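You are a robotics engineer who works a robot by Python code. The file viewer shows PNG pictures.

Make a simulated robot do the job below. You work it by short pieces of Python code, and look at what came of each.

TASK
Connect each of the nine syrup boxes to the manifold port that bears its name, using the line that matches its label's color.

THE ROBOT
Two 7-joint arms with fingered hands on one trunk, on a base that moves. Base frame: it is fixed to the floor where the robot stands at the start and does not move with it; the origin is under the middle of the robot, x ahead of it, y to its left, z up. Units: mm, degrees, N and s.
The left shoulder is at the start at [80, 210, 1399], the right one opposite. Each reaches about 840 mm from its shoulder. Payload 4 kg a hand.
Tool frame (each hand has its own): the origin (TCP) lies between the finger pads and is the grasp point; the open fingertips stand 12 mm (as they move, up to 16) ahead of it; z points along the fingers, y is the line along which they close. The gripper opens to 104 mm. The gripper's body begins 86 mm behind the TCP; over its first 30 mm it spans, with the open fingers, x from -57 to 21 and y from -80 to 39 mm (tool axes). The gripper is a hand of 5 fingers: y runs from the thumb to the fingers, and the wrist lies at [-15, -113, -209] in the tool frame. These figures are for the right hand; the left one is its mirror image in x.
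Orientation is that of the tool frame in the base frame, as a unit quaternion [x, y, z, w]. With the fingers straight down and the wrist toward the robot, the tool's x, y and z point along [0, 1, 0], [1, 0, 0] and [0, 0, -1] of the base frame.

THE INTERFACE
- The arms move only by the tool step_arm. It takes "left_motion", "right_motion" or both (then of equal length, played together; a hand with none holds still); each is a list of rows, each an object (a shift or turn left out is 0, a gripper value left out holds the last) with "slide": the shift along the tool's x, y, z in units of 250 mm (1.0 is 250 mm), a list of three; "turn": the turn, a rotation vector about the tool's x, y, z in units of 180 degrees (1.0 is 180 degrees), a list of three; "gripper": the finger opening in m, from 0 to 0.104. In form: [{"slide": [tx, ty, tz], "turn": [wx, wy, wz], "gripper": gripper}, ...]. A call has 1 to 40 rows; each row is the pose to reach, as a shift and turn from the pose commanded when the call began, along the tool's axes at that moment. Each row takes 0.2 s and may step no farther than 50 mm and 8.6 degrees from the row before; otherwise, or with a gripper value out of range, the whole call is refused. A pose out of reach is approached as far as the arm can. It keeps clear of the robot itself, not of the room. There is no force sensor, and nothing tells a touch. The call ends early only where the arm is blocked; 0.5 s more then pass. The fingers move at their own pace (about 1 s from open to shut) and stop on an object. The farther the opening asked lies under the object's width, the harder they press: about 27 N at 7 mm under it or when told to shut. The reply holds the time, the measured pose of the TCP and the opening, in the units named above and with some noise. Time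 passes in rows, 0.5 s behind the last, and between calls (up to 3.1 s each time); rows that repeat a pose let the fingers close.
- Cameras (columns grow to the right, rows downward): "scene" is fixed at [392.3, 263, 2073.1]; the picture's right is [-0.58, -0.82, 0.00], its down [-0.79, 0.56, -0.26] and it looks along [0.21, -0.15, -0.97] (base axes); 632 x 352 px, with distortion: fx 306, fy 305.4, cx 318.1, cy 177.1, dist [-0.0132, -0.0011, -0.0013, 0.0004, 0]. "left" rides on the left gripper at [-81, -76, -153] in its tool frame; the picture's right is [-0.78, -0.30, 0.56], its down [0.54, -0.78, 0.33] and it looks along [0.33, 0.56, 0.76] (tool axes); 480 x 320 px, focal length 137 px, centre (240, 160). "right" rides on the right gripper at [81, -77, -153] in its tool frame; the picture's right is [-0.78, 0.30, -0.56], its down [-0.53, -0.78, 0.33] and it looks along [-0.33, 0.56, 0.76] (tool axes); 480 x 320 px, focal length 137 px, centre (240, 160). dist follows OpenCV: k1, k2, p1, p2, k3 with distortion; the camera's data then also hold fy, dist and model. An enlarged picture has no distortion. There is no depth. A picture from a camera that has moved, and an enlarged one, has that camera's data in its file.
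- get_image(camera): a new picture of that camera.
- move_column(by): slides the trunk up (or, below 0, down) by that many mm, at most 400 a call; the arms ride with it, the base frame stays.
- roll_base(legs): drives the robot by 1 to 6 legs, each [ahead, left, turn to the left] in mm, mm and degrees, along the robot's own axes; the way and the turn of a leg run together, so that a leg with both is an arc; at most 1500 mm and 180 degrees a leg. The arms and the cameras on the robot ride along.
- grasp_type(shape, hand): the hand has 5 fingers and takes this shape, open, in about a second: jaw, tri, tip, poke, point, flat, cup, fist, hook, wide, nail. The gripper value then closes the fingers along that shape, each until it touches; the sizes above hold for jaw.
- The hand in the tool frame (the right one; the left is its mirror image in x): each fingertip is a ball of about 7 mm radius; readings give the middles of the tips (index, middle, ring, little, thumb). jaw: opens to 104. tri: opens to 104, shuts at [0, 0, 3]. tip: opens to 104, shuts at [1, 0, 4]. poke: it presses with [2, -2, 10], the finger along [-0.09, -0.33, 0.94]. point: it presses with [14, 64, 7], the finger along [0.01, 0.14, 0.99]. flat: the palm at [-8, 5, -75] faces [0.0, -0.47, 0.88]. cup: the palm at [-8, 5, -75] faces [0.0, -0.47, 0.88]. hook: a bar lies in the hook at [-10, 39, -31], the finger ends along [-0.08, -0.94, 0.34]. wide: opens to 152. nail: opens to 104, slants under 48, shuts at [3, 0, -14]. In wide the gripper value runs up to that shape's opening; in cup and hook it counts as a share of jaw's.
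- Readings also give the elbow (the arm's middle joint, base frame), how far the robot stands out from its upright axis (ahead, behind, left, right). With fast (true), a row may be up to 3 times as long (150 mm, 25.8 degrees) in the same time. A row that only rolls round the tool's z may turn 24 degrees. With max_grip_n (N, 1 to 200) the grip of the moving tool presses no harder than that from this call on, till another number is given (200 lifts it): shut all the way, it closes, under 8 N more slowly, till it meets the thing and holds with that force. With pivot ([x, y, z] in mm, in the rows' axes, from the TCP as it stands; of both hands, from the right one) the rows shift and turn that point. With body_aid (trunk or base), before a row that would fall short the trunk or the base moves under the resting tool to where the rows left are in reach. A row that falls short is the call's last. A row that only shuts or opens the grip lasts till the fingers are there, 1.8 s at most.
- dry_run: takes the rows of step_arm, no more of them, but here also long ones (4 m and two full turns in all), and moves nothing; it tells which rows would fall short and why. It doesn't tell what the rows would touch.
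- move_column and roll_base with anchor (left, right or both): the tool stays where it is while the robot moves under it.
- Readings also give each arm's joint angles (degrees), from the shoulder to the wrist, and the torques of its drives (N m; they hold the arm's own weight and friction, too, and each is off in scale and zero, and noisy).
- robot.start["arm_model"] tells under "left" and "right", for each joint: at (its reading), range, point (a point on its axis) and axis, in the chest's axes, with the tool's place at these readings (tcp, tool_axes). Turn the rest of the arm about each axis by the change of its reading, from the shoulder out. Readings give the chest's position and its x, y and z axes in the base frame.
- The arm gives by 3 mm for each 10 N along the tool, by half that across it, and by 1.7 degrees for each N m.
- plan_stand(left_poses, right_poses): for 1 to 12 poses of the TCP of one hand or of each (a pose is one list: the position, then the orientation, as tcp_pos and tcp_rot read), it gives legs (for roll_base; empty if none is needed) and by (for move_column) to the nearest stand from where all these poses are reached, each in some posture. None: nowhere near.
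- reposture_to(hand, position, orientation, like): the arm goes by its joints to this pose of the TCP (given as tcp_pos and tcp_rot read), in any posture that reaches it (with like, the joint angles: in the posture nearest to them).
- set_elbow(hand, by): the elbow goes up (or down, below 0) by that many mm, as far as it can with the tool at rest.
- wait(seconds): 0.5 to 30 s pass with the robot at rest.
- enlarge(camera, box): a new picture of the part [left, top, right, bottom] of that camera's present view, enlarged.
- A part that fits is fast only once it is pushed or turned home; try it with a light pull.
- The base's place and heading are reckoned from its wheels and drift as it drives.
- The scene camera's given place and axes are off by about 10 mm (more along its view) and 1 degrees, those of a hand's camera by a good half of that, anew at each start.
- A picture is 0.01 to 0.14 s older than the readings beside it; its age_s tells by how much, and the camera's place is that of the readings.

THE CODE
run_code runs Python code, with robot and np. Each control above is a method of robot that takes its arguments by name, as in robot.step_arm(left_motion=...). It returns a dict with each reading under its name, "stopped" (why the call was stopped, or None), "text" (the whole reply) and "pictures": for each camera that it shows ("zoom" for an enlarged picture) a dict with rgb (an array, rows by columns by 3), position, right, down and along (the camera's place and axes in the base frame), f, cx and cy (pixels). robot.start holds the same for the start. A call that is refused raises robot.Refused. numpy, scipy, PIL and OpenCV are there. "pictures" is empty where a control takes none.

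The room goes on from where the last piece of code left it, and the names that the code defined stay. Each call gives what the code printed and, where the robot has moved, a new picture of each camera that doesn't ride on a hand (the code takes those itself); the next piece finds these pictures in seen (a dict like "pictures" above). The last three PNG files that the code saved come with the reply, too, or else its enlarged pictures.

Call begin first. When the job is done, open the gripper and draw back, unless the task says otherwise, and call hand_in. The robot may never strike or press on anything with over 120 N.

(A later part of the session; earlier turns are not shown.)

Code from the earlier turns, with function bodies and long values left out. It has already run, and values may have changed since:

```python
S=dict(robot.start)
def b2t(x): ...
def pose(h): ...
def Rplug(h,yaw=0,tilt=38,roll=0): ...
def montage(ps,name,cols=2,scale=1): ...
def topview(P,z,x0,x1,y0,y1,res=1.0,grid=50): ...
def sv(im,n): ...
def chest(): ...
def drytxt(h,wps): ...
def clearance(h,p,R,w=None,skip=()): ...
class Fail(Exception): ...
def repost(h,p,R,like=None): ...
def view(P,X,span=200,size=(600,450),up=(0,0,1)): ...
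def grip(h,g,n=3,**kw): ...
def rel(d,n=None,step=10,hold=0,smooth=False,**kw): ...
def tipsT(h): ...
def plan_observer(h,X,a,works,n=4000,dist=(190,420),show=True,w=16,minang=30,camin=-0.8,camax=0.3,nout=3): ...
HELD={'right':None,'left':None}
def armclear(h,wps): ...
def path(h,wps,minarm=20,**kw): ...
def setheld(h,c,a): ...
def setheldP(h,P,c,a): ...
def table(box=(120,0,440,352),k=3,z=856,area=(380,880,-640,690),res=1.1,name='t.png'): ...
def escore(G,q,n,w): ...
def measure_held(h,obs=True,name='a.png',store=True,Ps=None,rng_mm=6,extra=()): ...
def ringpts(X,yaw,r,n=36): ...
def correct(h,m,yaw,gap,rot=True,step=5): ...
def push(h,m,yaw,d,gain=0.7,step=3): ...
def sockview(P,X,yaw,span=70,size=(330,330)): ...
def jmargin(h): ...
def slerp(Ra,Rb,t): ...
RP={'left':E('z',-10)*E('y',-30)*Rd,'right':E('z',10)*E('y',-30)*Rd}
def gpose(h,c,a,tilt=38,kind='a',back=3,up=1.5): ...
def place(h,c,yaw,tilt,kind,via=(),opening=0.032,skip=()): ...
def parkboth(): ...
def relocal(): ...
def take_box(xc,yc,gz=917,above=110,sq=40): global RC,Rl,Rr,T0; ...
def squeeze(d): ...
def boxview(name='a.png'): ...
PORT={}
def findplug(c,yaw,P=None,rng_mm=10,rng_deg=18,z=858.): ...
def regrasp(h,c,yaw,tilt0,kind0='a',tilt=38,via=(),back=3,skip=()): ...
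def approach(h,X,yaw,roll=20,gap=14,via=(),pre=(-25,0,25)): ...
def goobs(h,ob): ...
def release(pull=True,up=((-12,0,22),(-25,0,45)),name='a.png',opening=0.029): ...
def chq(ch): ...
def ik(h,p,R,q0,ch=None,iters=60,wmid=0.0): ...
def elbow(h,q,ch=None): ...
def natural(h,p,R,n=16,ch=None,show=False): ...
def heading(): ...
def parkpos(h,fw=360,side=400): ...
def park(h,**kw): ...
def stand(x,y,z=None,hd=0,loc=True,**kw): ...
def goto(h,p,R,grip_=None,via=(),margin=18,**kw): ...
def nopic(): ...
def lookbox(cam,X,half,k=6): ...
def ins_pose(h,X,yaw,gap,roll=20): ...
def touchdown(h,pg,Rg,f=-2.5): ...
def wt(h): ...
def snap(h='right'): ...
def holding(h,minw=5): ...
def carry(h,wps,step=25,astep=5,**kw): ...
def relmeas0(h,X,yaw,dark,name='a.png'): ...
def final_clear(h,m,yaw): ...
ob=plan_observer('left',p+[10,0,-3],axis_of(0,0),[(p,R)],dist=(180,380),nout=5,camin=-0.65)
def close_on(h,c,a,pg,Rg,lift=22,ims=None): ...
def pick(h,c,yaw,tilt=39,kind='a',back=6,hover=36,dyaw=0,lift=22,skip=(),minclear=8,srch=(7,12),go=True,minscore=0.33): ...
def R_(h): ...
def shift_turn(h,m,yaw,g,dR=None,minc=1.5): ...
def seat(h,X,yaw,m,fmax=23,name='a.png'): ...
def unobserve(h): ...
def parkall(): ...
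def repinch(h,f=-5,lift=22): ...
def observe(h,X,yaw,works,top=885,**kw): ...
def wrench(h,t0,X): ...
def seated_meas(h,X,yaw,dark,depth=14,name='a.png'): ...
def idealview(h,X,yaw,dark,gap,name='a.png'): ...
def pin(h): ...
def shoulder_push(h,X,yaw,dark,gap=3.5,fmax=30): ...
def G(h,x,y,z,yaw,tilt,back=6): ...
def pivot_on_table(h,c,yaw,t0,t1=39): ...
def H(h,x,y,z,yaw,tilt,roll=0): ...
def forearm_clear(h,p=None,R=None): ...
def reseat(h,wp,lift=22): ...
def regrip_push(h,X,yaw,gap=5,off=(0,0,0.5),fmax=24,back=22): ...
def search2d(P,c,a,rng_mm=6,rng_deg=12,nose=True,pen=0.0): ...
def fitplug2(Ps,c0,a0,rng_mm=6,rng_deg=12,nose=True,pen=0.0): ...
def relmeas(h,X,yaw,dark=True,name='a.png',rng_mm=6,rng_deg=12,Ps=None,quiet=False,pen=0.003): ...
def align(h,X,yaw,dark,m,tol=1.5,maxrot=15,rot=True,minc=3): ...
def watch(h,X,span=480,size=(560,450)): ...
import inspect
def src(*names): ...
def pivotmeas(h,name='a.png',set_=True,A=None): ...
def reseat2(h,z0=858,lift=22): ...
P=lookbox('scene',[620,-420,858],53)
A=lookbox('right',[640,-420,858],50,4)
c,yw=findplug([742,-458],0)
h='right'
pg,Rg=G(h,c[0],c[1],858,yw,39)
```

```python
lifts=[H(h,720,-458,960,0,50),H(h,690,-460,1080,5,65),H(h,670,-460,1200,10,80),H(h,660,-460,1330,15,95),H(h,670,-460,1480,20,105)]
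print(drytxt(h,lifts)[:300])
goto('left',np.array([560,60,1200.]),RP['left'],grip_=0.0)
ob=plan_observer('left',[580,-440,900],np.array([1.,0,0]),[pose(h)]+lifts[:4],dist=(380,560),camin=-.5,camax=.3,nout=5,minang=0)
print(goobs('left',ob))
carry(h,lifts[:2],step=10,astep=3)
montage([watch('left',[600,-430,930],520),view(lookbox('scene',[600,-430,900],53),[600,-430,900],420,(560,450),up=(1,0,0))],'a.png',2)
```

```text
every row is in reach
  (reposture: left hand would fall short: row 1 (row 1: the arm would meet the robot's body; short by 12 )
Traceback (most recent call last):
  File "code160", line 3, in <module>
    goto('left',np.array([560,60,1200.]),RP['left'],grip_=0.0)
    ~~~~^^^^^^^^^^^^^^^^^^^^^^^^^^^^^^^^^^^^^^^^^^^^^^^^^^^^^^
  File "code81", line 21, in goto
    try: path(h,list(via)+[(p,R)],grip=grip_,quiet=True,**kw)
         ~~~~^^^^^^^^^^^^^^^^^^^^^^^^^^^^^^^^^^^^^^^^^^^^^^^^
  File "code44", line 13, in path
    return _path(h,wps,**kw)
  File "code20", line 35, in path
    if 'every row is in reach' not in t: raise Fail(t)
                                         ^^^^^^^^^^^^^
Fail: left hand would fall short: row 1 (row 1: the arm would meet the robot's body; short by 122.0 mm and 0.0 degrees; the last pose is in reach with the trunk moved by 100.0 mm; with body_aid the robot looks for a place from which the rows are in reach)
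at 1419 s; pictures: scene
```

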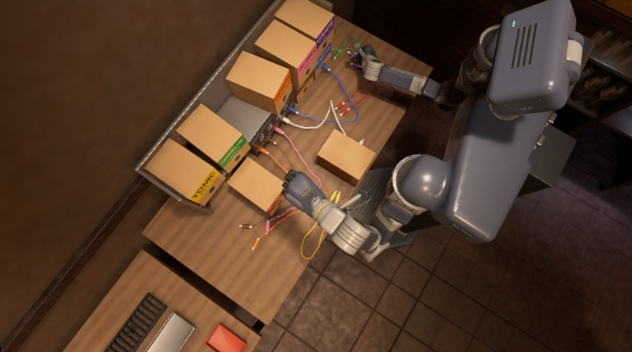

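```python
goto('left',np.array([640,150,1200.]),RP['left'],grip_=0.0)
ob=plan_observer('left',[580,-440,900],np.array([1.,0,0]),[pose(h)]+lifts[:4],dist=(380,560),camin=-.5,camax=.3,nout=5,minang=0)
print(goobs('left',ob))
carry(h,lifts[:2],step=10,astep=3)
montage([watch('left',[600,-430,930],520),view(lookbox('scene',[600,-430,900],53),[600,-430,900],420,(560,450),up=(1,0,0))],'a.png',2)
```

```text
left at [ 640.   147.7 1199.7] J [43, 11, -11, 135, 39, -86, -21] elbow [ 307.  125. 1065.]
  obs [ 551. -178.  976.] cam [ 418. -131. 1102.] ang 69 D 403 [ 24. -28. -38. 107.  38. -36. -39.]
  obs [ 561. -155. 1018.] cam [ 387. -115. 1080.] ang 75 D 419 [  9. -32. -27. 111.  67. -23. -84.]
  obs [ 578. -196. 1024.] cam [ 418. -131. 1102.] ang 69 D 403 [ 21. -19. -42. 109.  40. -38. -59.]
  obs [ 629. -151. 1034.] cam [ 445. -108. 1050.] ang 71 D 388 [ 13. -18. -36. 109.  34. -25. -83.]
  obs [ 568.  -90. 1023.] cam [ 403.  -86. 1116.] ang 70 D 451 [ 11. -38. -21. 116.  64. -17. -63.]
left at [ 551.3 -177.8  979.1] err [0.2 0.4 3.1] ang 0.4 clear (np.float64(32.1), 'diet', 17) J [21, -28, -36, 108, 38, -35, -37] elbow [ 132.   54. 1106.]
True
carried, w [15.7, 15.7] J [64, -18, -43, 114, -29, -32, 93]
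at 1431 s; pictures: scene, a.png
```

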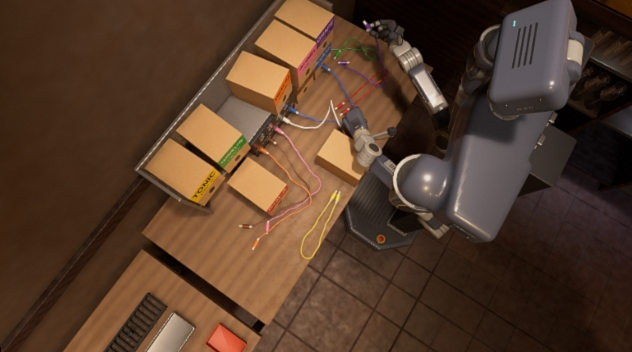

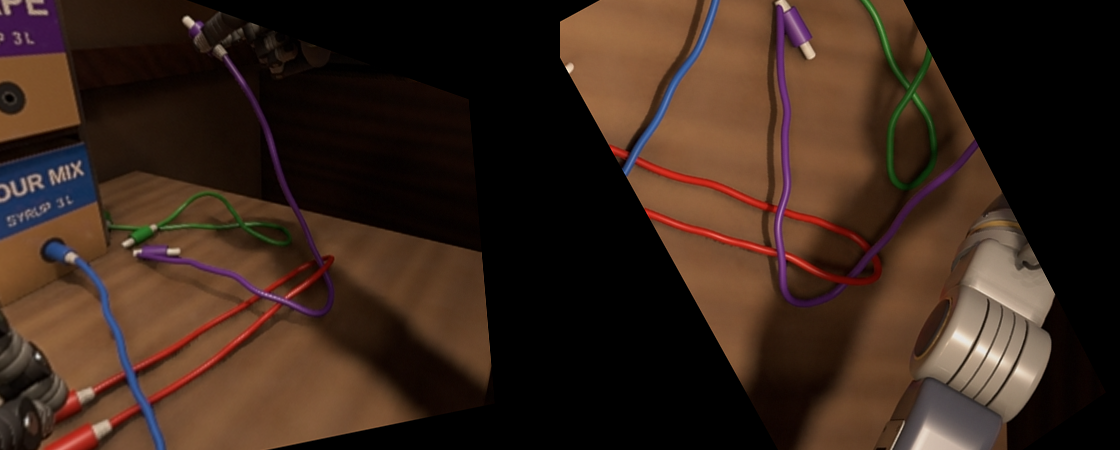

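```python
lifts=[H(h,650,-470,1180,10,80),H(h,640,-470,1290,15,92)]
print(drytxt(h,lifts)[:300])
ims=[]
for wp in lifts:
    carry(h,[wp],step=10,astep=3);ims.append(watch('left',[600,-430,960],520))
montage(ims+[view(lookbox('scene',[600,-430,900],53),[600,-430,900],420,(560,450),up=(1,0,0))],'a.png',3,.8)
```

```text
every row is in reach
carried, w [14.6] J [47, -20, -16, 127, 10, -27, 69]
carried, w [13.6] J [46, -10, -10, 137, 24, -39, 71]
at 1439 s; pictures: scene, a.png
```

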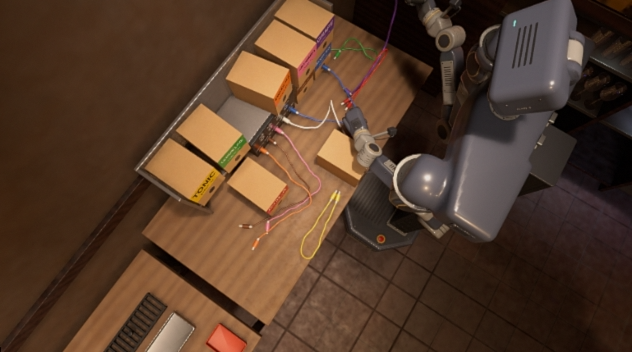

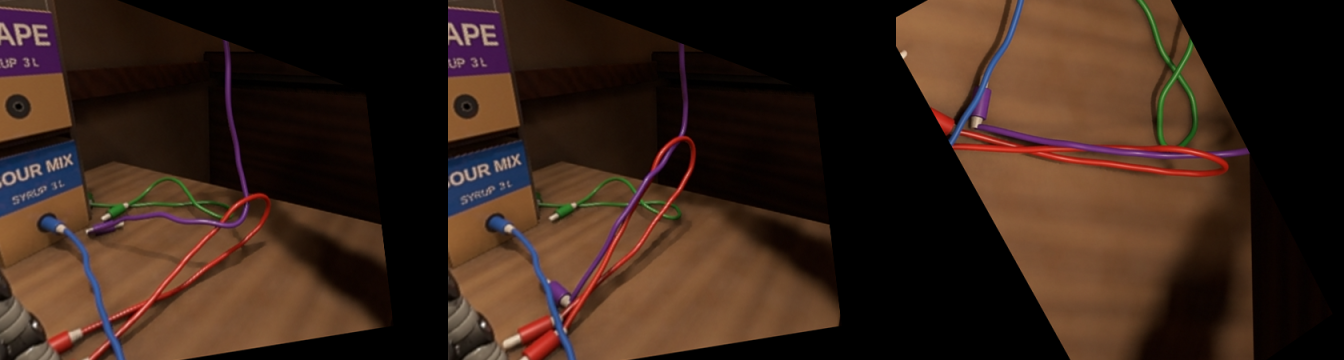

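```python
lifts=[H(h,640,-490,1350,15,98),H(h,640,-500,1410,18,102),H(h,645,-510,1470,20,105)]
print(drytxt(h,lifts)[:300])
ims=[]
for wp in lifts:
    carry(h,[wp],step=10,astep=3);ims.append(watch('left',[610,-440,990],560))
montage(ims,'a.png',3,.8)
```

```text
every row is in reach
carried, w [13.0] J [48, 2, -8, 137, 24, -45, 80]
carried, w [13.0] J [52, 19, -8, 136, 30, -57, 87]
carried, w [13.7] J [51, 34, -5, 133, 31, -65, 95]
at 1448 s; pictures: scene, a.png
```

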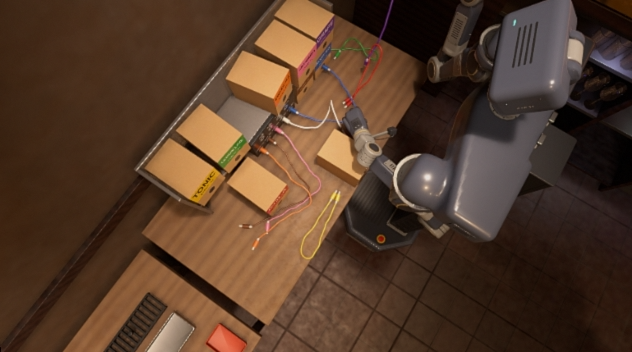

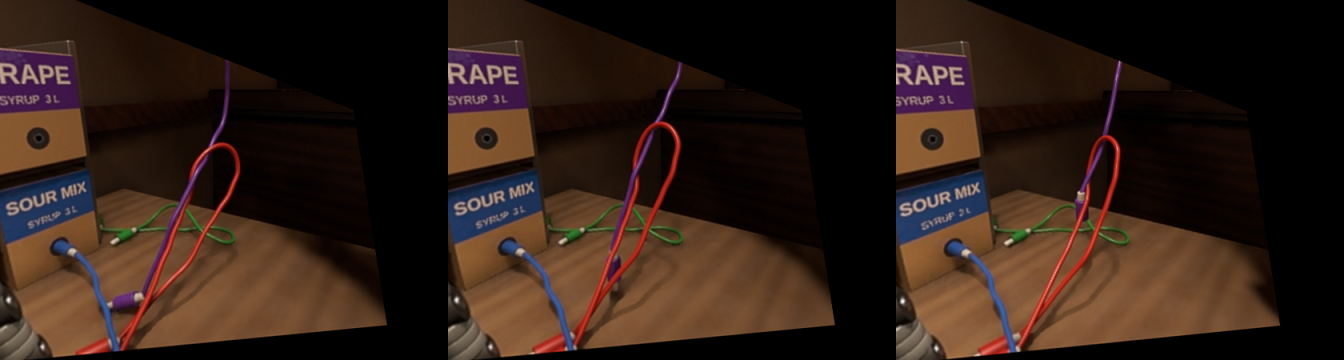

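```python
lifts=[H(h,650,-515,1520,20,108),H(h,655,-520,1570,20,110),H(h,660,-525,1620,20,110)]
print(drytxt(h,lifts)[:300])
ims=[]
for wp in lifts:
    carry(h,[wp],step=8,astep=3);ims.append(watch('left',[610,-440,990],560))
montage(ims,'a.png',3,.8)
```

```text
every row is in reach
carried, w [13.3] J [50, 47, -4, 128, 29, -70, 101]
carried, w [15.6] J [47, 58, -3, 123, 26, -73, 105]
carried, w [15.7] J [48, 69, -3, 116, 27, -77, 107]
at 1458 s; pictures: scene, a.png
```

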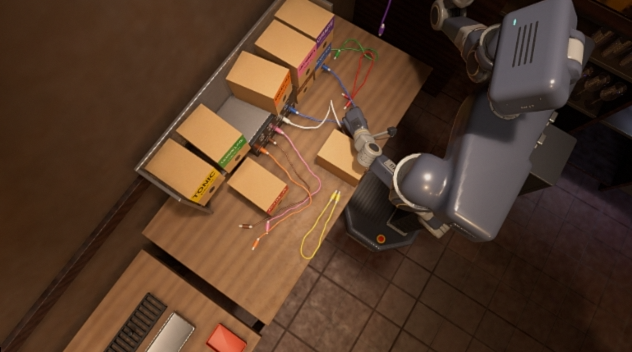

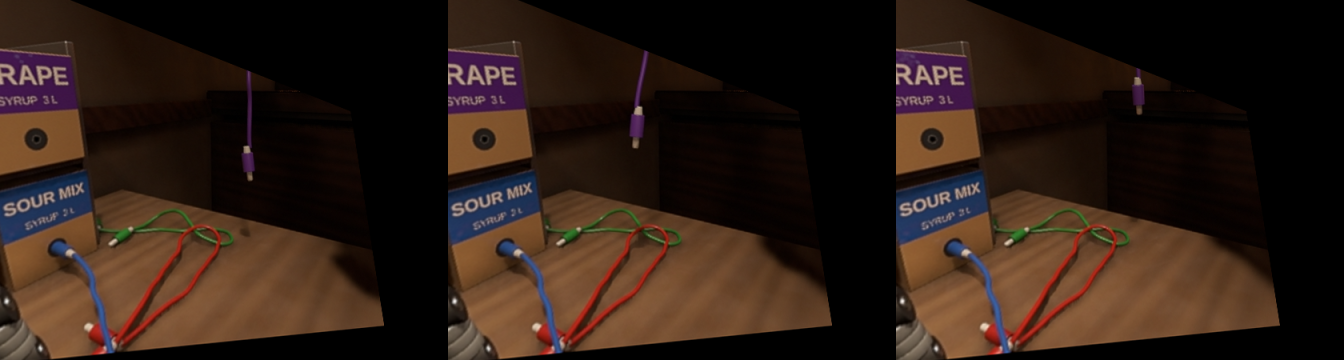

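```python
rel({'left':[20,30,110]},step=20)
goto('left',np.array([620,200,1230.]),RP['left'])
wps=[H(h,560,-530,1500,35,115),H(h,550,-520,1430,40,115),H(h,565,-400,1330,45,105),H(h,590,-300,1240,45,92)]
print(drytxt(h,wps)[:300])
for wp in wps: natural(h,*wp,show=1,n=6)
nopic()
```

```text
every row is in reach
    20 20 [ 45.  40.  31. 127.  69. -81.  82.] [ 410. -444. 1122.]
    21 21 [ 72.  18.   4. 126.  90. -67.  67.] [ 303. -395. 1073.]
    -7 10 [ 65. -13.  -1. 137.  89. -68.  42.] [ 243. -246. 1076.]
    8 8 [ -3. -40.  17. 139.  74. -18.  30.] [  73. -329. 1145.]
at 1467 s; pictures: scene, n.png
```

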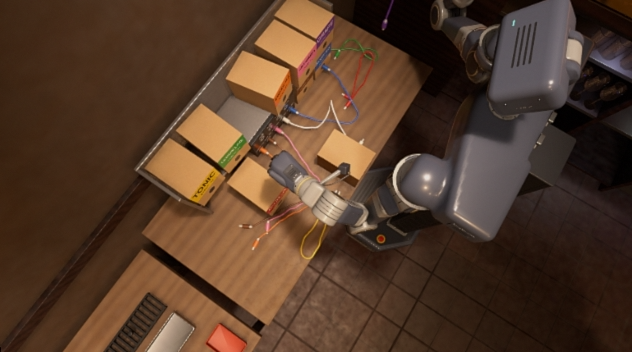

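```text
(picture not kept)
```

```python
carry(h,[H(h,560,-530,1500,35,115),H(h,550,-520,1432,40,115)],step=12,astep=3)
stand(200,100,None,0,anchor='right');print(pose(h)[0],S['right_joint angles'],holding(h))
wps=[H(h,565,-400,1330,45,105),H(h,590,-280,1230,45,90),H(h,630,-170,1130,40,72)]
print(drytxt(h,wps)[:300])
P=table((200,20,480,300),3)
```

```text
carried, w [15.5, 14.4] J [59, 20, 20, 126, 88, -72, 68]
drift [2.21, -0.04, 0.21] n 176 med 0.33
chest [ 198.6  105.3 1363.6] heading -0.9
[ 545.7 -518.7 1429.9] [70.1, 48.6, 19.5, 77.0, 90.9, -82.2, 47.7] 14.3
every row is in reach
at 1479 s; pictures: scene, t.png
```

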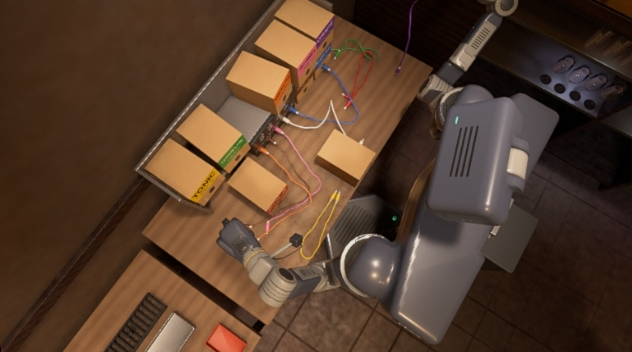

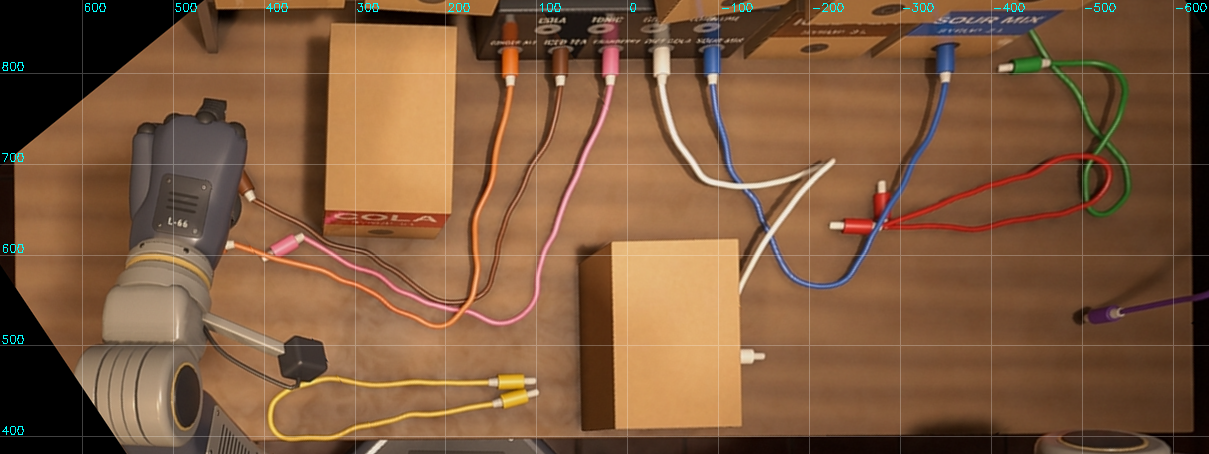

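```python
carry(h,[H(h,550,-420,1330,45,108),H(h,570,-300,1220,45,92),H(h,620,-170,1120,40,72)],step=12,astep=3)
P=table((200,20,480,300),3)
print(drytxt(h,[H(h,690,-50,1030,20,50),H(h,720,-5,980,0,39)])[:200])
pivotmeas(h,set_=False)
```

```text
carried, w [13.8, 13.9, 13.7] J [47, -22, -3, 123, 60, -53, 16]
every row is in reach
pivot (nose up) 25.6 coarse 15.0 ahead 5.6 off 1.7 len 37.7 score 0.58 [np.float64(0.22), np.float64(0.2), np.float64(0.28), np.float64(0.39), np.float64(0.43), np.float64(0.5), np.float64(0.58), np.float64(0.55), np.float64(0.5), np.float64(0.5), np.float64(0.48)]
at 1489 s; pictures: scene, t.png, a.png
```

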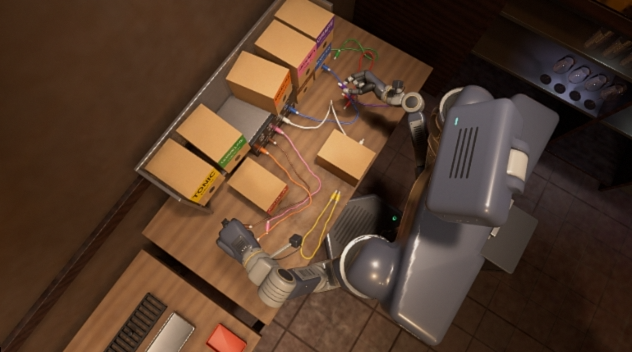

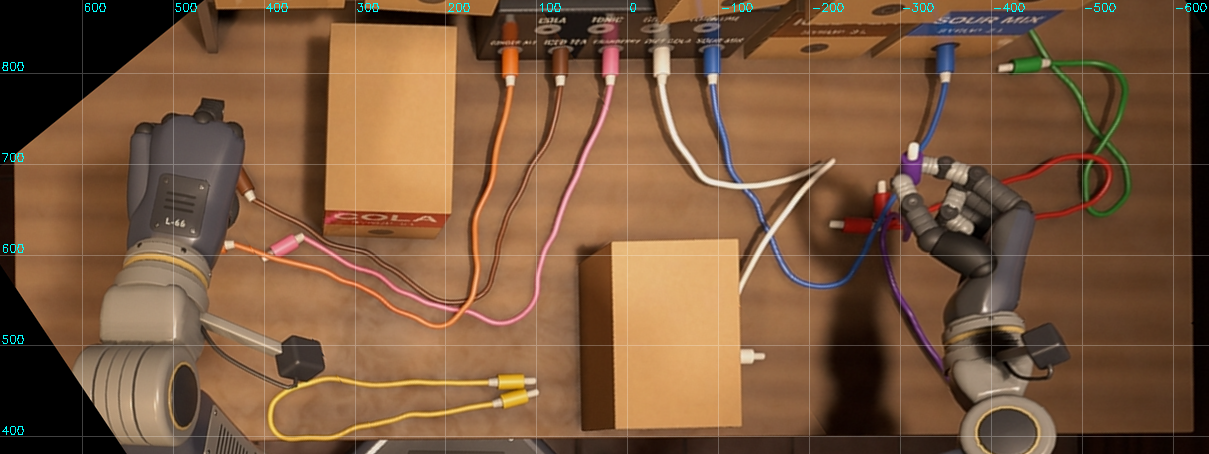

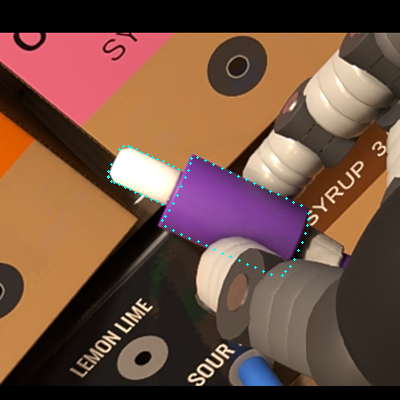

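```python
for (x,y,yw_) in((570,20,60),(575,10,40),(570,20,80),(578,0,20)):
    pg,Rg=G(h,x,y,990,yw_,39);print(x,y,yw_,clearance(h,pg,Rg,30,('diet',)),drytxt(h,[(pg+[20,-100,70],Rplug(h,yw_,55)),(pg+[0,0,30],Rg),(pg-[0,0,5],Rg)])[:160]);natural(h,pg,Rg,show=1,n=6)
nopic()
```

```text
570 20 60 (np.float64(134.3), 'table', 0) every row is in reach
    24 24 [-23. -30.  -1. 123. -15. -43.  72.] [ 120. -169. 1113.]
575 10 40 (np.float64(134.3), 'table', 0) every row is in reach
    27 27 [ -8. -28. -24. 120. -46. -55. 101.] [ 119. -133. 1107.]
570 20 80 (np.float64(134.3), 'table', 0) every row is in reach
    19 27 [ 21. -25. -14. 120.  31. -57.   5.] [ 140.  -58. 1099.]
578 0 20 (np.float64(134.3), 'table', 0) every row is in reach
    34 34 [ -6. -18. -37. 113. -59. -80. 124.] [ 167. -128. 1083.]
at 1489 s; pictures: scene, n.png
```

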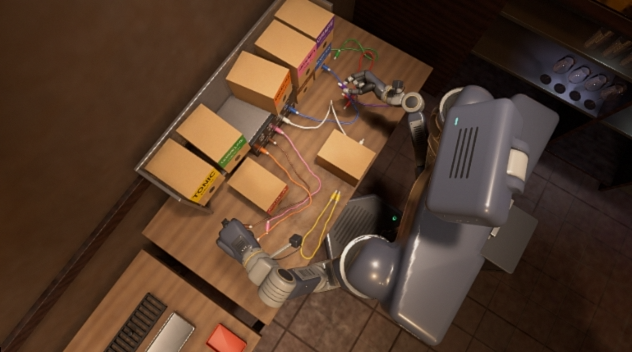

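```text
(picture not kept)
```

```python
pg,Rg=G(h,570,15,990,55,39)
carry(h,[(pg+[20,-90,75],Rplug(h,50,55)),(pg+[0,0,35],Rg)],step=12,astep=3)
print(touchdown(h,pg,Rg,-3.5),wt(h),tipsT(h)[[0,4],2])
pivotmeas(h,set_=False)
P=table((200,20,480,300),3)
```

```text
carried, w [13.9, 15.0] J [26, -39, -31, 129, -9, -43, 41]
(np.float64(-3.6564192776073505), array([1.3, 1.4, 2.3])) w 13.1 tips [[0.9, 11.2, 3.1], [2.2, -11.1, 1.8]] [995.  996.8]
pivot (nose up) 7.8 coarse 15.0 ahead 2.4 off 7.0 len 37.4 score 0.52 [np.float64(0.21), np.float64(0.29), np.float64(0.39), np.float64(0.45), np.float64(0.46), np.float64(0.5), np.float64(0.52), np.float64(0.42), np.float64(0.36), np.float64(0.3), np.float64(0.27)]
at 1500 s; pictures: scene, a.png, t.png
```

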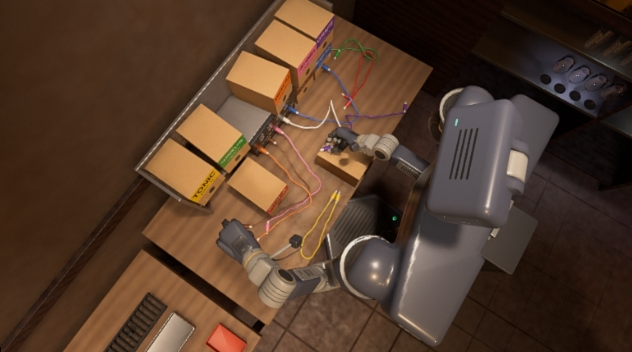

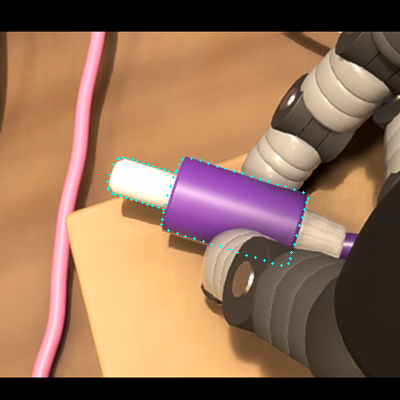

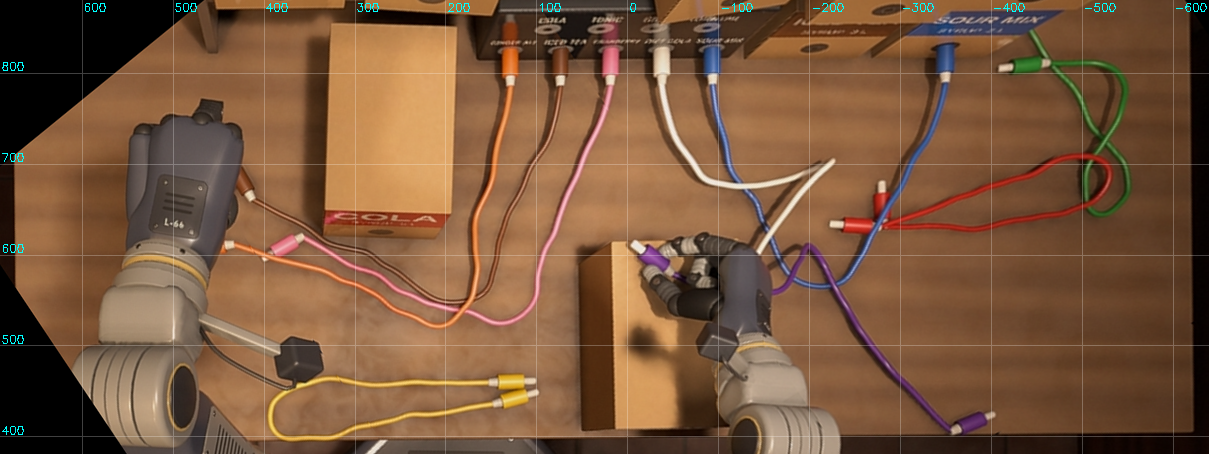

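```python
reseat2(h,990)
```

```text
found [568.6  13.  992. ] yaw 65.3 score 0.50
touch F -7.0 err [ 0.6 -0.8  3.5] w 20.0 w 17.2 tips [[0.7, 11.4, 3.3], [1.8, -13.7, 3.4]]
at 1512 s; pictures: scene, a.png
```

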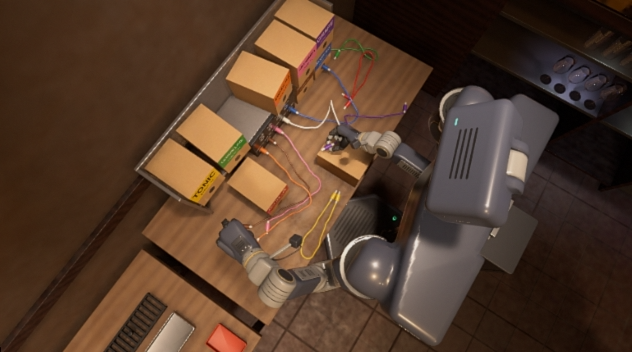

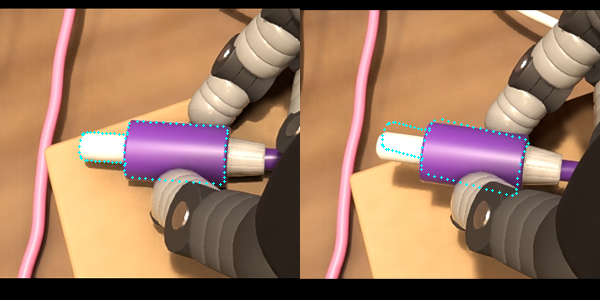

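```python
X=PORT['grape'];yaw=.6
w1,w2=approach(h,X,yaw,roll=0,via=[H(h,640,0,1020,35,42),H(h,700,-3,995,10,40)],pre=(-25,0,20))
print(holding(h),S['right_joint angles'])
observe('left',X,yaw,[w1,w2],top=930)
m=relmeas0(h,X,yaw,False)
P=table((200,20,480,300),3)
```

```text
clear (np.float64(41.4), 'lower', 0) (np.float64(13.4), 'lower', 0)
right at [767.1   0.4 947.2] err [2.1 2.  0.7] ang 0.6 clear (np.float64(41.4), 'lower', 0) J [-21, 26, -18, 65, -43, -87, 142] elbow [ 384.  -73. 1087.]
16.6 [-21.3, 25.8, -18.1, 64.8, -43.4, -86.8, 141.7]
left at [ 736.6   -5.2 1158.5] err [-0.1 -0.4 -0.2] ang 0.3 clear (np.float64(48.6), 'ginger', 0) J [-50, 66, -38, 26, -47, -105, 39] elbow [ 458.  114. 1226.]
observer camera [ 646. -169. 1132.]
ok  gap 11.9 left 2.5 up 9.0 | yaw 0.2 pitch 14.9 | disc [0.92, 0.89] plug [0.58, 0.52] res 0.2 offpinch 1.4 ahead 6.6 w 17.1
at 1530 s; pictures: scene, a.png, t.png
```

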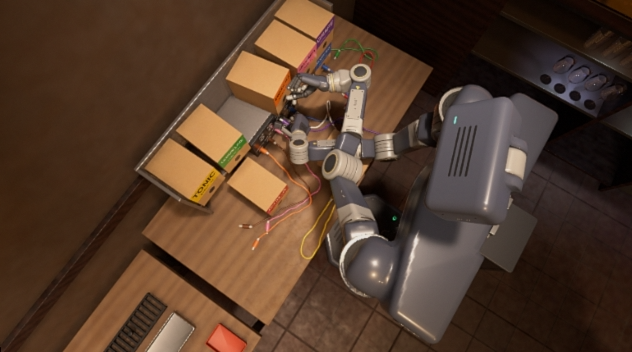

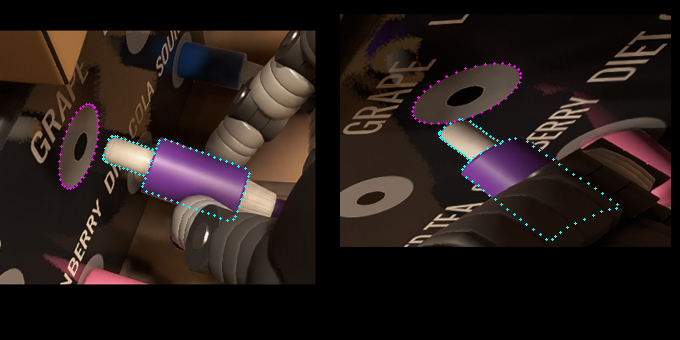

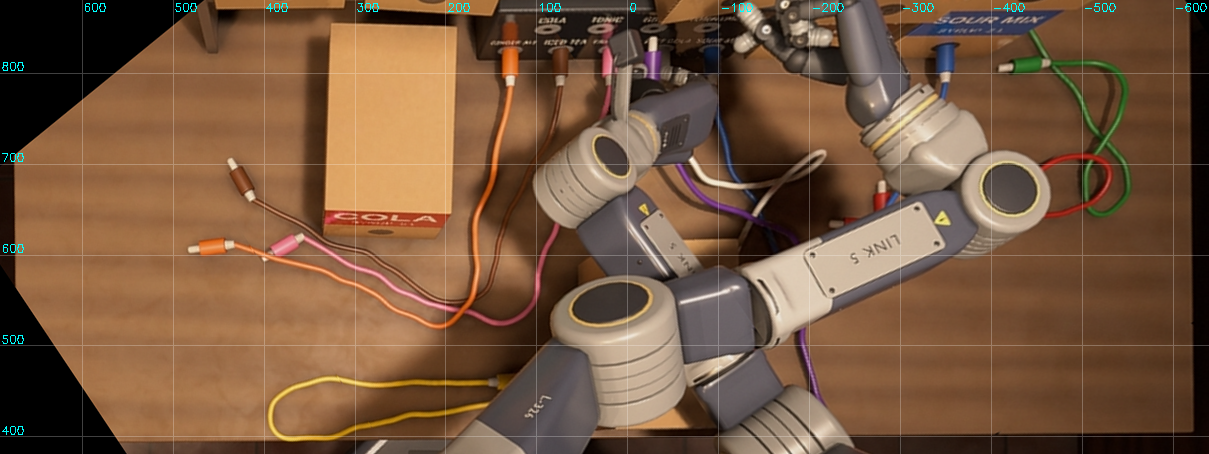

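```python
for g in(7,-14):
    w=ins_pose(h,X,yaw,g,0);print(g,clearance(h,*w,14),armclear(h,[w]))
nopic()
```

```text
7 (np.float64(12.0), 'ginger', 20) (10, 51)
-14 (np.float64(10.4), 'ginger', 4) (1, 55)
at 1530 s; pictures: n.png
```

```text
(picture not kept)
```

```python
s_=inspect.getsource(plan_observer).replace("camax=0.3,nout=3):","camax=0.3,nout=3,camok=None):").replace("        ang=np.degrees(np.arccos(abs(d@d0)))","        if camok is not None and not camok(cpos): continue\n        ang=np.degrees(np.arccos(abs(d@d0)))")
exec(s_,globals())
pl,Rl=pose('left')
for wps in ([(pl+[-20,-10,90],Rl),(pl+[-30,200,130],Rl),(np.array([640,330,1250.]),RP['left'])],):
    print(armclear('left',wps),drytxt('left',wps)[:200])
path('left',wps,quiet=True)
works=[ins_pose(h,X,yaw,7,0),ins_pose(h,X,yaw,-14,0),pose(h)]
observe('left',X,yaw,works,top=900,camok=lambda c:c[1]>100,minang=25,n=8000)
m=relmeas(h,X,yaw,False)
```

```text
(43, 155) every row is in reach
left at [ 694.8  252.9 1079.7] err [-0.2 -3.2  3.3] ang 0.4 clear (np.float64(49.5), 'table', 20) J [-85, -38, 45, 93, 41, 43, -67] elbow [ 248.  509. 1139.]
observer camera [534. 252. 980.]
ok  gap 11.8 left 4.4 up 11.2 | yaw 0.3 pitch 19.1 | disc [0.92, 0.62] plug [0.51, 0.45] res 0.1 offpinch 0.4 ahead 7.3 w 16.5
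at 1541 s; pictures: scene, a.png
```

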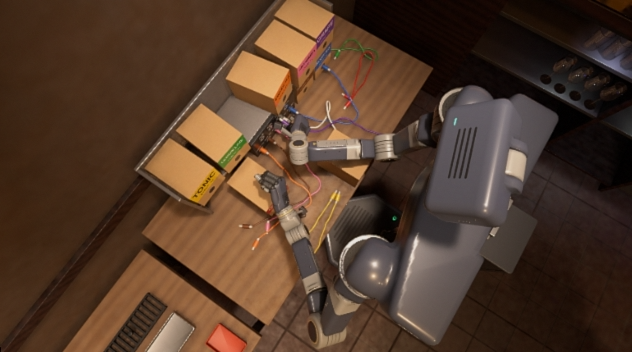

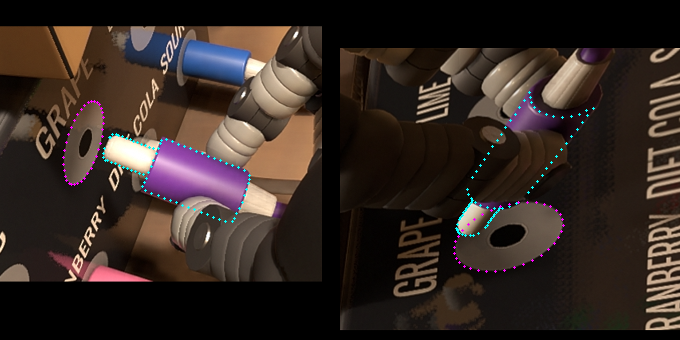

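```python
m=align(h,X,yaw,False,m,maxrot=20,minc=4)
seat(h,X,yaw,m)
```

```text
ok  gap 6.1 left 1.1 up 3.2 | yaw 1.3 pitch 6.6 | disc [0.63, 0.74] plug [0.43, 0.44] res 0.1 offpinch 1.8 ahead 8.4 w 16.5
ok  gap 5.5 left -1.9 up 2.3 | yaw -1.2 pitch 10.0 | disc [0.69, 0.75] plug [0.42, 0.45] res 0.3 offpinch 1.2 ahead 7.2 w 16.5
ok  gap 5.9 left 1.1 up 0.1 | yaw 0.5 pitch 13.6 | disc [0.66, 0.61] plug [0.4, 0.43] res 0.1 offpinch 2.0 ahead 9.2 w 16.5
ok  gap 4.7 left -0.2 up -0.6 | yaw -0.0 pitch 14.4 | disc [0.61, 0.61] plug [0.42, 0.44] res 0.0 offpinch 1.4 ahead 7.4 w 16.5
push (N, depth) [(0, 3.4), (3, 2.6), (7, 2.9), (13, 4.0), (16, 3.5), (-1, 16.4), (-2, 19.2), (0, 21.8), (1, 23.1)] F [0.9 0.5 1.3] w 0.4
at 1572 s; pictures: scene, a.png
```

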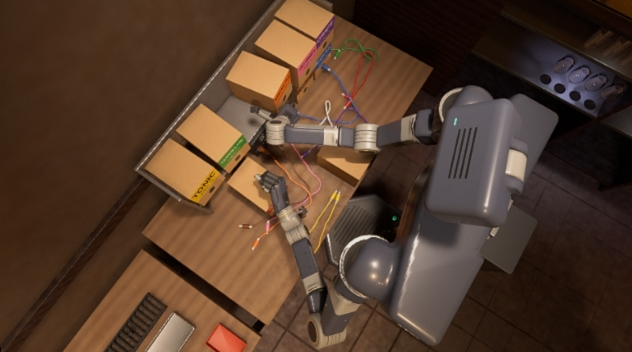

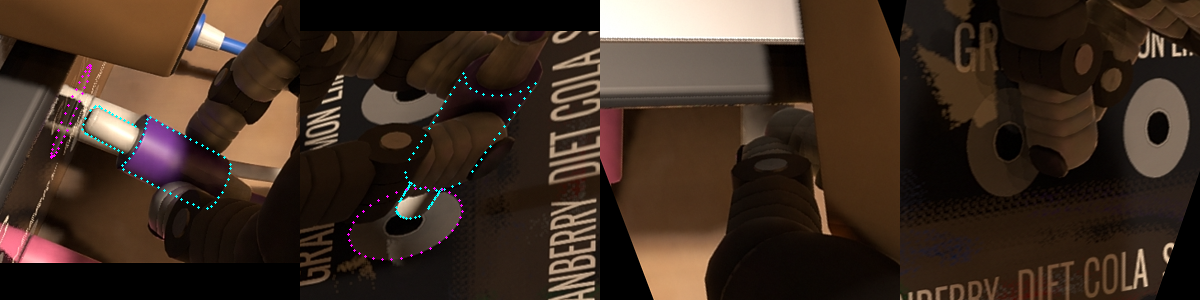

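```python
HELD[h]=None
rel({h:[-45,0,0]},step=10);rel({h:[-30,0,50]},step=15)
path(h,[H(h,680,-60,1130,10,39)],quiet=True)
goto(h,np.array([600,-330,1230.]),RP['right'])
P=table((200,20,480,300),3)
sv(watch('left',[740,0,880],420,(800,600)),'a.png')
```

```text
right at [ 601.7 -329.4 1229.7] J [79, 34, -18, 112, 70, -93, -32] elbow [ 296. -256. 1103.]
at 1592 s; pictures: scene, t.png, a.png
```

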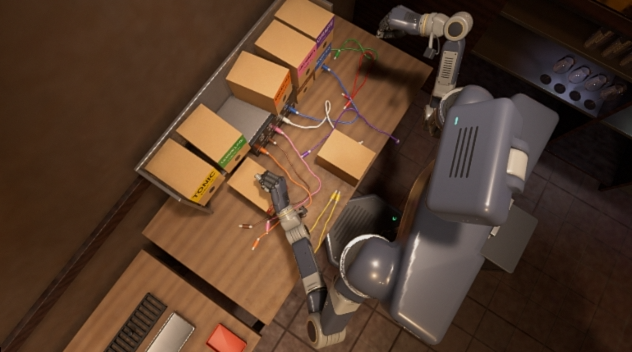

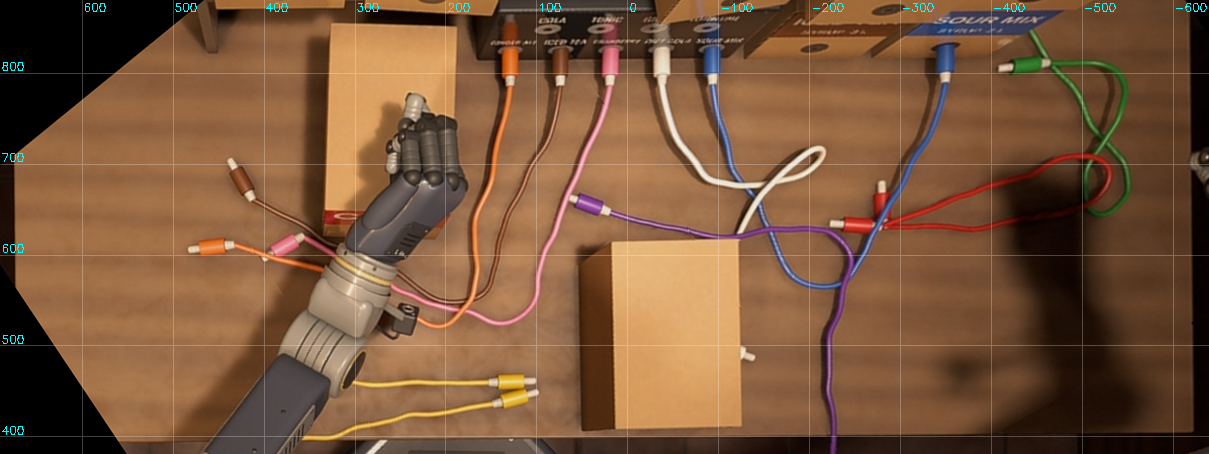

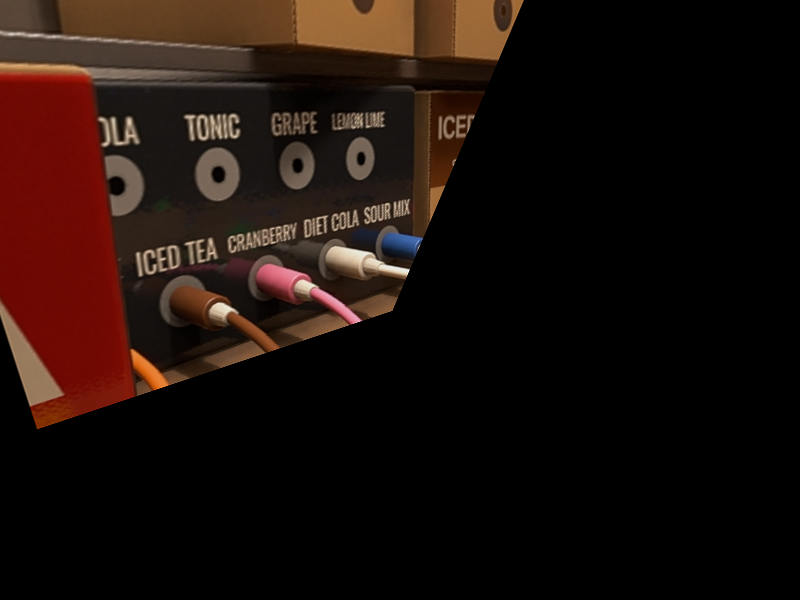

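```python
goto('left',np.array([620,430,1230.]),RP['left'],via=[(pose('left')[0]+[0,30,90],pose('left')[1])])
h='right'
pg,Rg=H(h,465,-222,861,0,22);print(clearance(h,pg,Rg,30,('table',)));natural(h,pg,Rg,show=2)
for wp in (H(h,500,-380,875,20,22),H(h,530,-530,875,20,22)): natural(h,*wp,show=1)
goto(h,pg+[20,-10,140],Rg,grip_=0.03,via=[H(h,560,-300,1130,0,40)])
print(S['right_joint angles'])
path(h,[(pg+[0,0,45],Rg)],quiet=True)
A=lookbox(h,[450,-222,855],80,3);sv(topview(A,855,300,560,-350,-100,.5,50),'a.png')
```

```text
Traceback (most recent call last):
  File "code176", line 1, in <module>
    goto('left',np.array([620,430,1230.]),RP['left'],via=[(pose('left')[0]+[0,30,90],pose('left')[1])])
    ~~~~^^^^^^^^^^^^^^^^^^^^^^^^^^^^^^^^^^^^^^^^^^^^^^^^^^^^^^^^^^^^^^^^^^^^^^^^^^^^^^^^^^^^^^^^^^^^^^^
  File "code81", line 35, in goto
    if q is not None and np.abs(q-np.array(S[h+'_joint angles'])).max()>25 and clearance(h,p,R)[0]>45: repost(h,p,R,q)
                                                                                                       ~~~~~~^^^^^^^^^
  File "code24", line 7, in repost
    r=upd(robot.reposture_to(hand=h,position=[float(v) for v in pb[:3]],orientation=[float(v) for v in pb[3:]],**kw))
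          ~~~~~~~~~~~~~~~~~~^^^^^^^^^^^^^^^^^^^^^^^^^^^^^^^^^^^^^^^^^^^^^^^^^^^^^^^^^^^^^^^^^^^^^^^^^^^^^^^^^^^^^^^^
Refused: it found no way there; nothing moved
at 1599 s; pictures: scene
```

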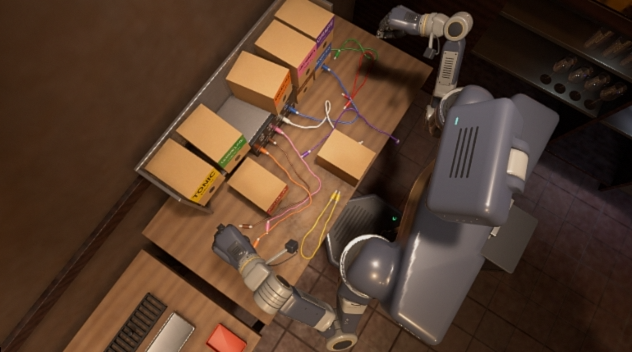

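```python
def goto(h,p,R,grip_=None,via=(),margin=18,**kw):
    try: path(h,list(via)+[(p,R)],grip=grip_,quiet=True,**kw)
    except Fail as e:
        if 'fall short' not in str(e): raise
        print('  (reposture:',str(e)[:90],')')
        q=natural(h,p,R)
        if q is None: raise
        if via:
            try: path(h,list(via)[:1],grip=grip_,quiet=True,**kw)
            except Fail: pass
        if min(clearance(h,*pose(h))[0],clearance(h,p,R)[0])<45: raise Fail('too near things for a reposture; '+str(e))
        repost(h,p,R,q)
    c,Rc=chest();e=Rc.T@(b2t(S[h+'_elbow'])-c)
    if jmargin(h)<margin or (e[1]*(1 if h=='left' else -1)<90 and e[0]<200):
        q=natural(h,p,R)
        if q is not None and np.abs(q-np.array(S[h+'_joint angles'])).max()>25 and clearance(h,p,R)[0]>45:
            try: repost(h,p,R,q)
            except robot.Refused as e: print('  (no reposture)',S[h+'_joint angles'])
print(S['left_joint angles'])
h='right'
pg,Rg=H(h,465,-222,861,0,22);print(clearance(h,pg,Rg,30,('table',)));natural(h,pg,Rg,show=2)
for wp in (H(h,500,-380,875,20,22),H(h,530,-530,875,20,22)): natural(h,*wp,show=1)
goto(h,pg+[20,-10,140],Rg,grip_=0.03,via=[H(h,560,-300,1130,0,40)])
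print(S['right_joint angles'])
path(h,[(pg+[0,0,45],Rg)],quiet=True)
A=lookbox(h,[450,-222,855],80,3);sv(topview(A,855,300,560,-350,-100,.5,50),'a.png')
```

```text
[-76.1, -41.0, 118.0, 130.0, 67.2, -69.7, -7.8]
(np.float64(24.3), 'diet', 19)
    29 29 [-25. -37.   9. 106. -40. -67. 129.] [  94. -182. 1135.]
    7 29 [ 31. -37. -11. 106. -49. -44. 101.] [ 104.   -7. 1137.]
    32 49 [  5. -17.  42.  95.  17. -41.  26.] [ 173.  -82. 1082.]
    35 63 [ 44.  20.  36.  67.  17. -51. -12.] [ 344. -161. 1077.]
right at [ 485.  -231.2 1001.5] J [-23, -34, 17, 131, -31, -85, 105] elbow [ 101. -171. 1124.]
[-22.9, -33.8, 17.1, 131.2, -30.7, -84.9, 105.3]
at 1615 s; pictures: scene, a.png
```

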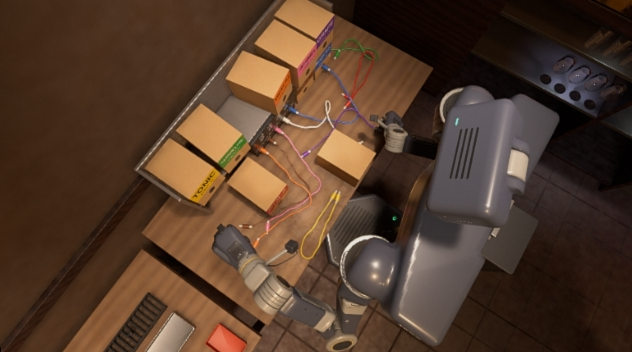

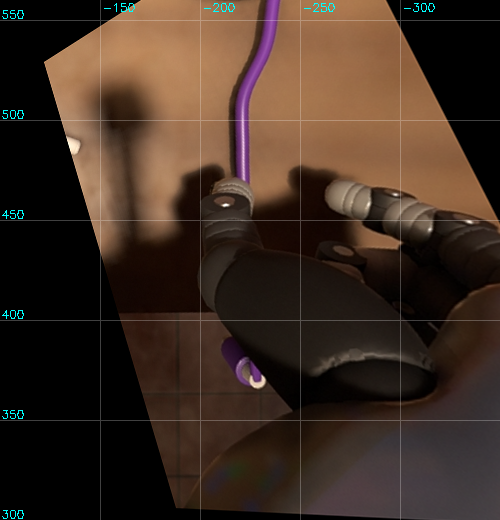

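```python
pg=np.array([465,-221,860.])-Rg.apply([0,0,3.8])
print(touchdown(h,pg,Rg,-2.5),tipsT(h)[[0,4],2])
grip(h,0.0,5,max_grip_n=8);print(wt(h))
rel({h:[0,0,3]},hold=1);print(wt(h))
z_=pose(h)[0][2]
path(h,[H(h,500,-270,z_+2,8,22)],step=8,quiet=True,skip=('table',));print(wt(h))
A=lookbox(h,[470,-250,855],80,3);sv(topview(A,855,340,600,-380,-130,.5,50),'a.png')
```

```text
(np.float64(-4.574564590150483), array([-0.4,  0.3, -0.3])) [859.3 860.9]
w 0.0 tips [[2.0, 3.8, 4.0], [1.1, -9.4, 3.9]]
w 0.0 tips [[2.1, 4.7, 4.0], [1.2, -10.4, 3.9]]
w 0.0 tips [[2.1, 4.7, 4.0], [1.2, -10.4, 3.9]]
at 1632 s; pictures: scene, a.png
```

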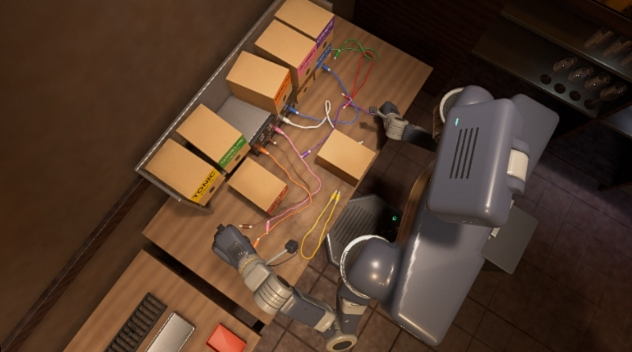

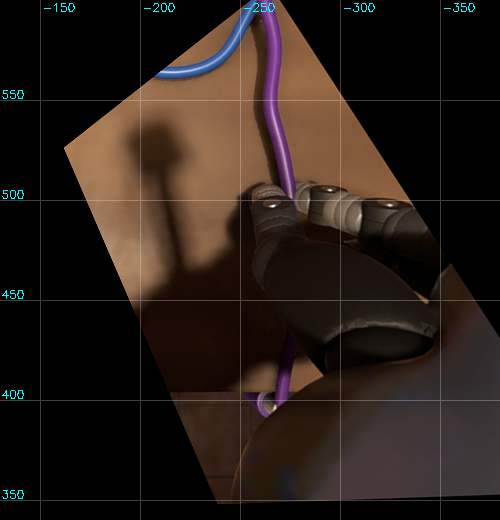

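```python
path(h,[H(h,560,-310,z_+4,15,22),H(h,585,-400,z_+3,35,22)],step=8,quiet=True,skip=('table',));print(wt(h))
P=table((200,20,480,300),3)
A=lookbox(h,[500,-340,855],80,3);sv(topview(A,855,380,640,-480,-200,.5,50),'a.png')
```

```text
w 0.0 tips [[2.1, 4.7, 4.0], [2.1, -10.3, 5.2]]
at 1645 s; pictures: scene, t.png, a.png
```

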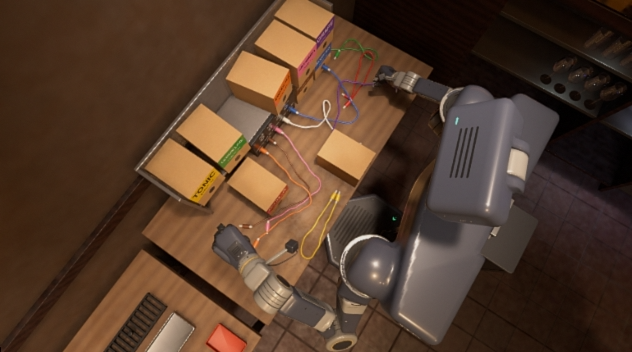

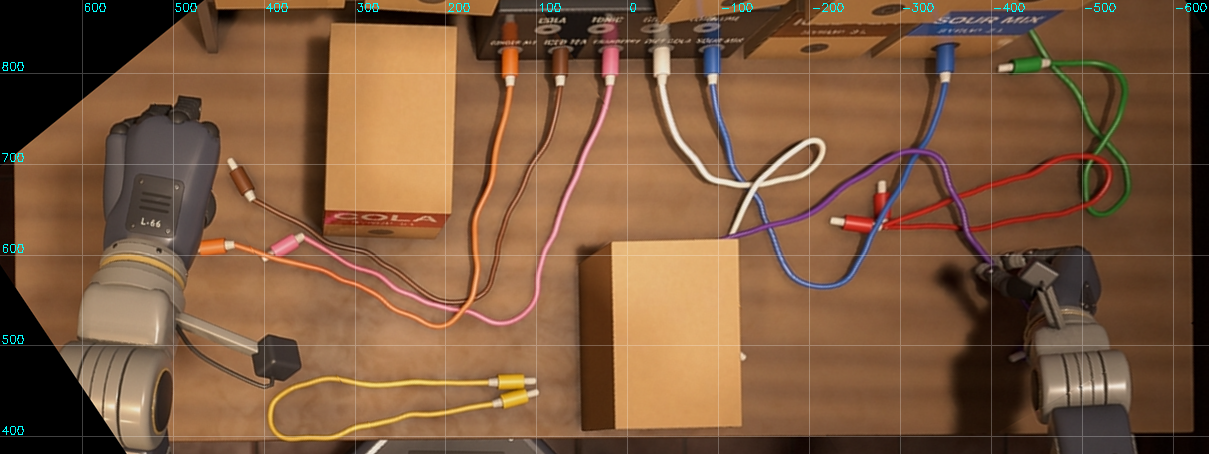

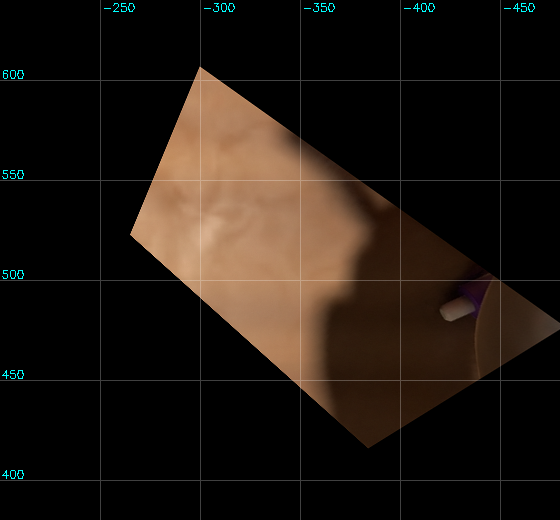

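```python
grip(h,0.03,4);rel({h:[0,0,110]},step=15)
path(h,[H(h,560,-560,1100,60,39)],quiet=True)
P=table((200,20,480,300),3)
A=lookbox('scene',[500,-440,858],53);sv(topview(A,858,380,660,-580,-300,.5,50),'a.png')
```

```text
at 1659 s; pictures: scene, t.png, a.png
```

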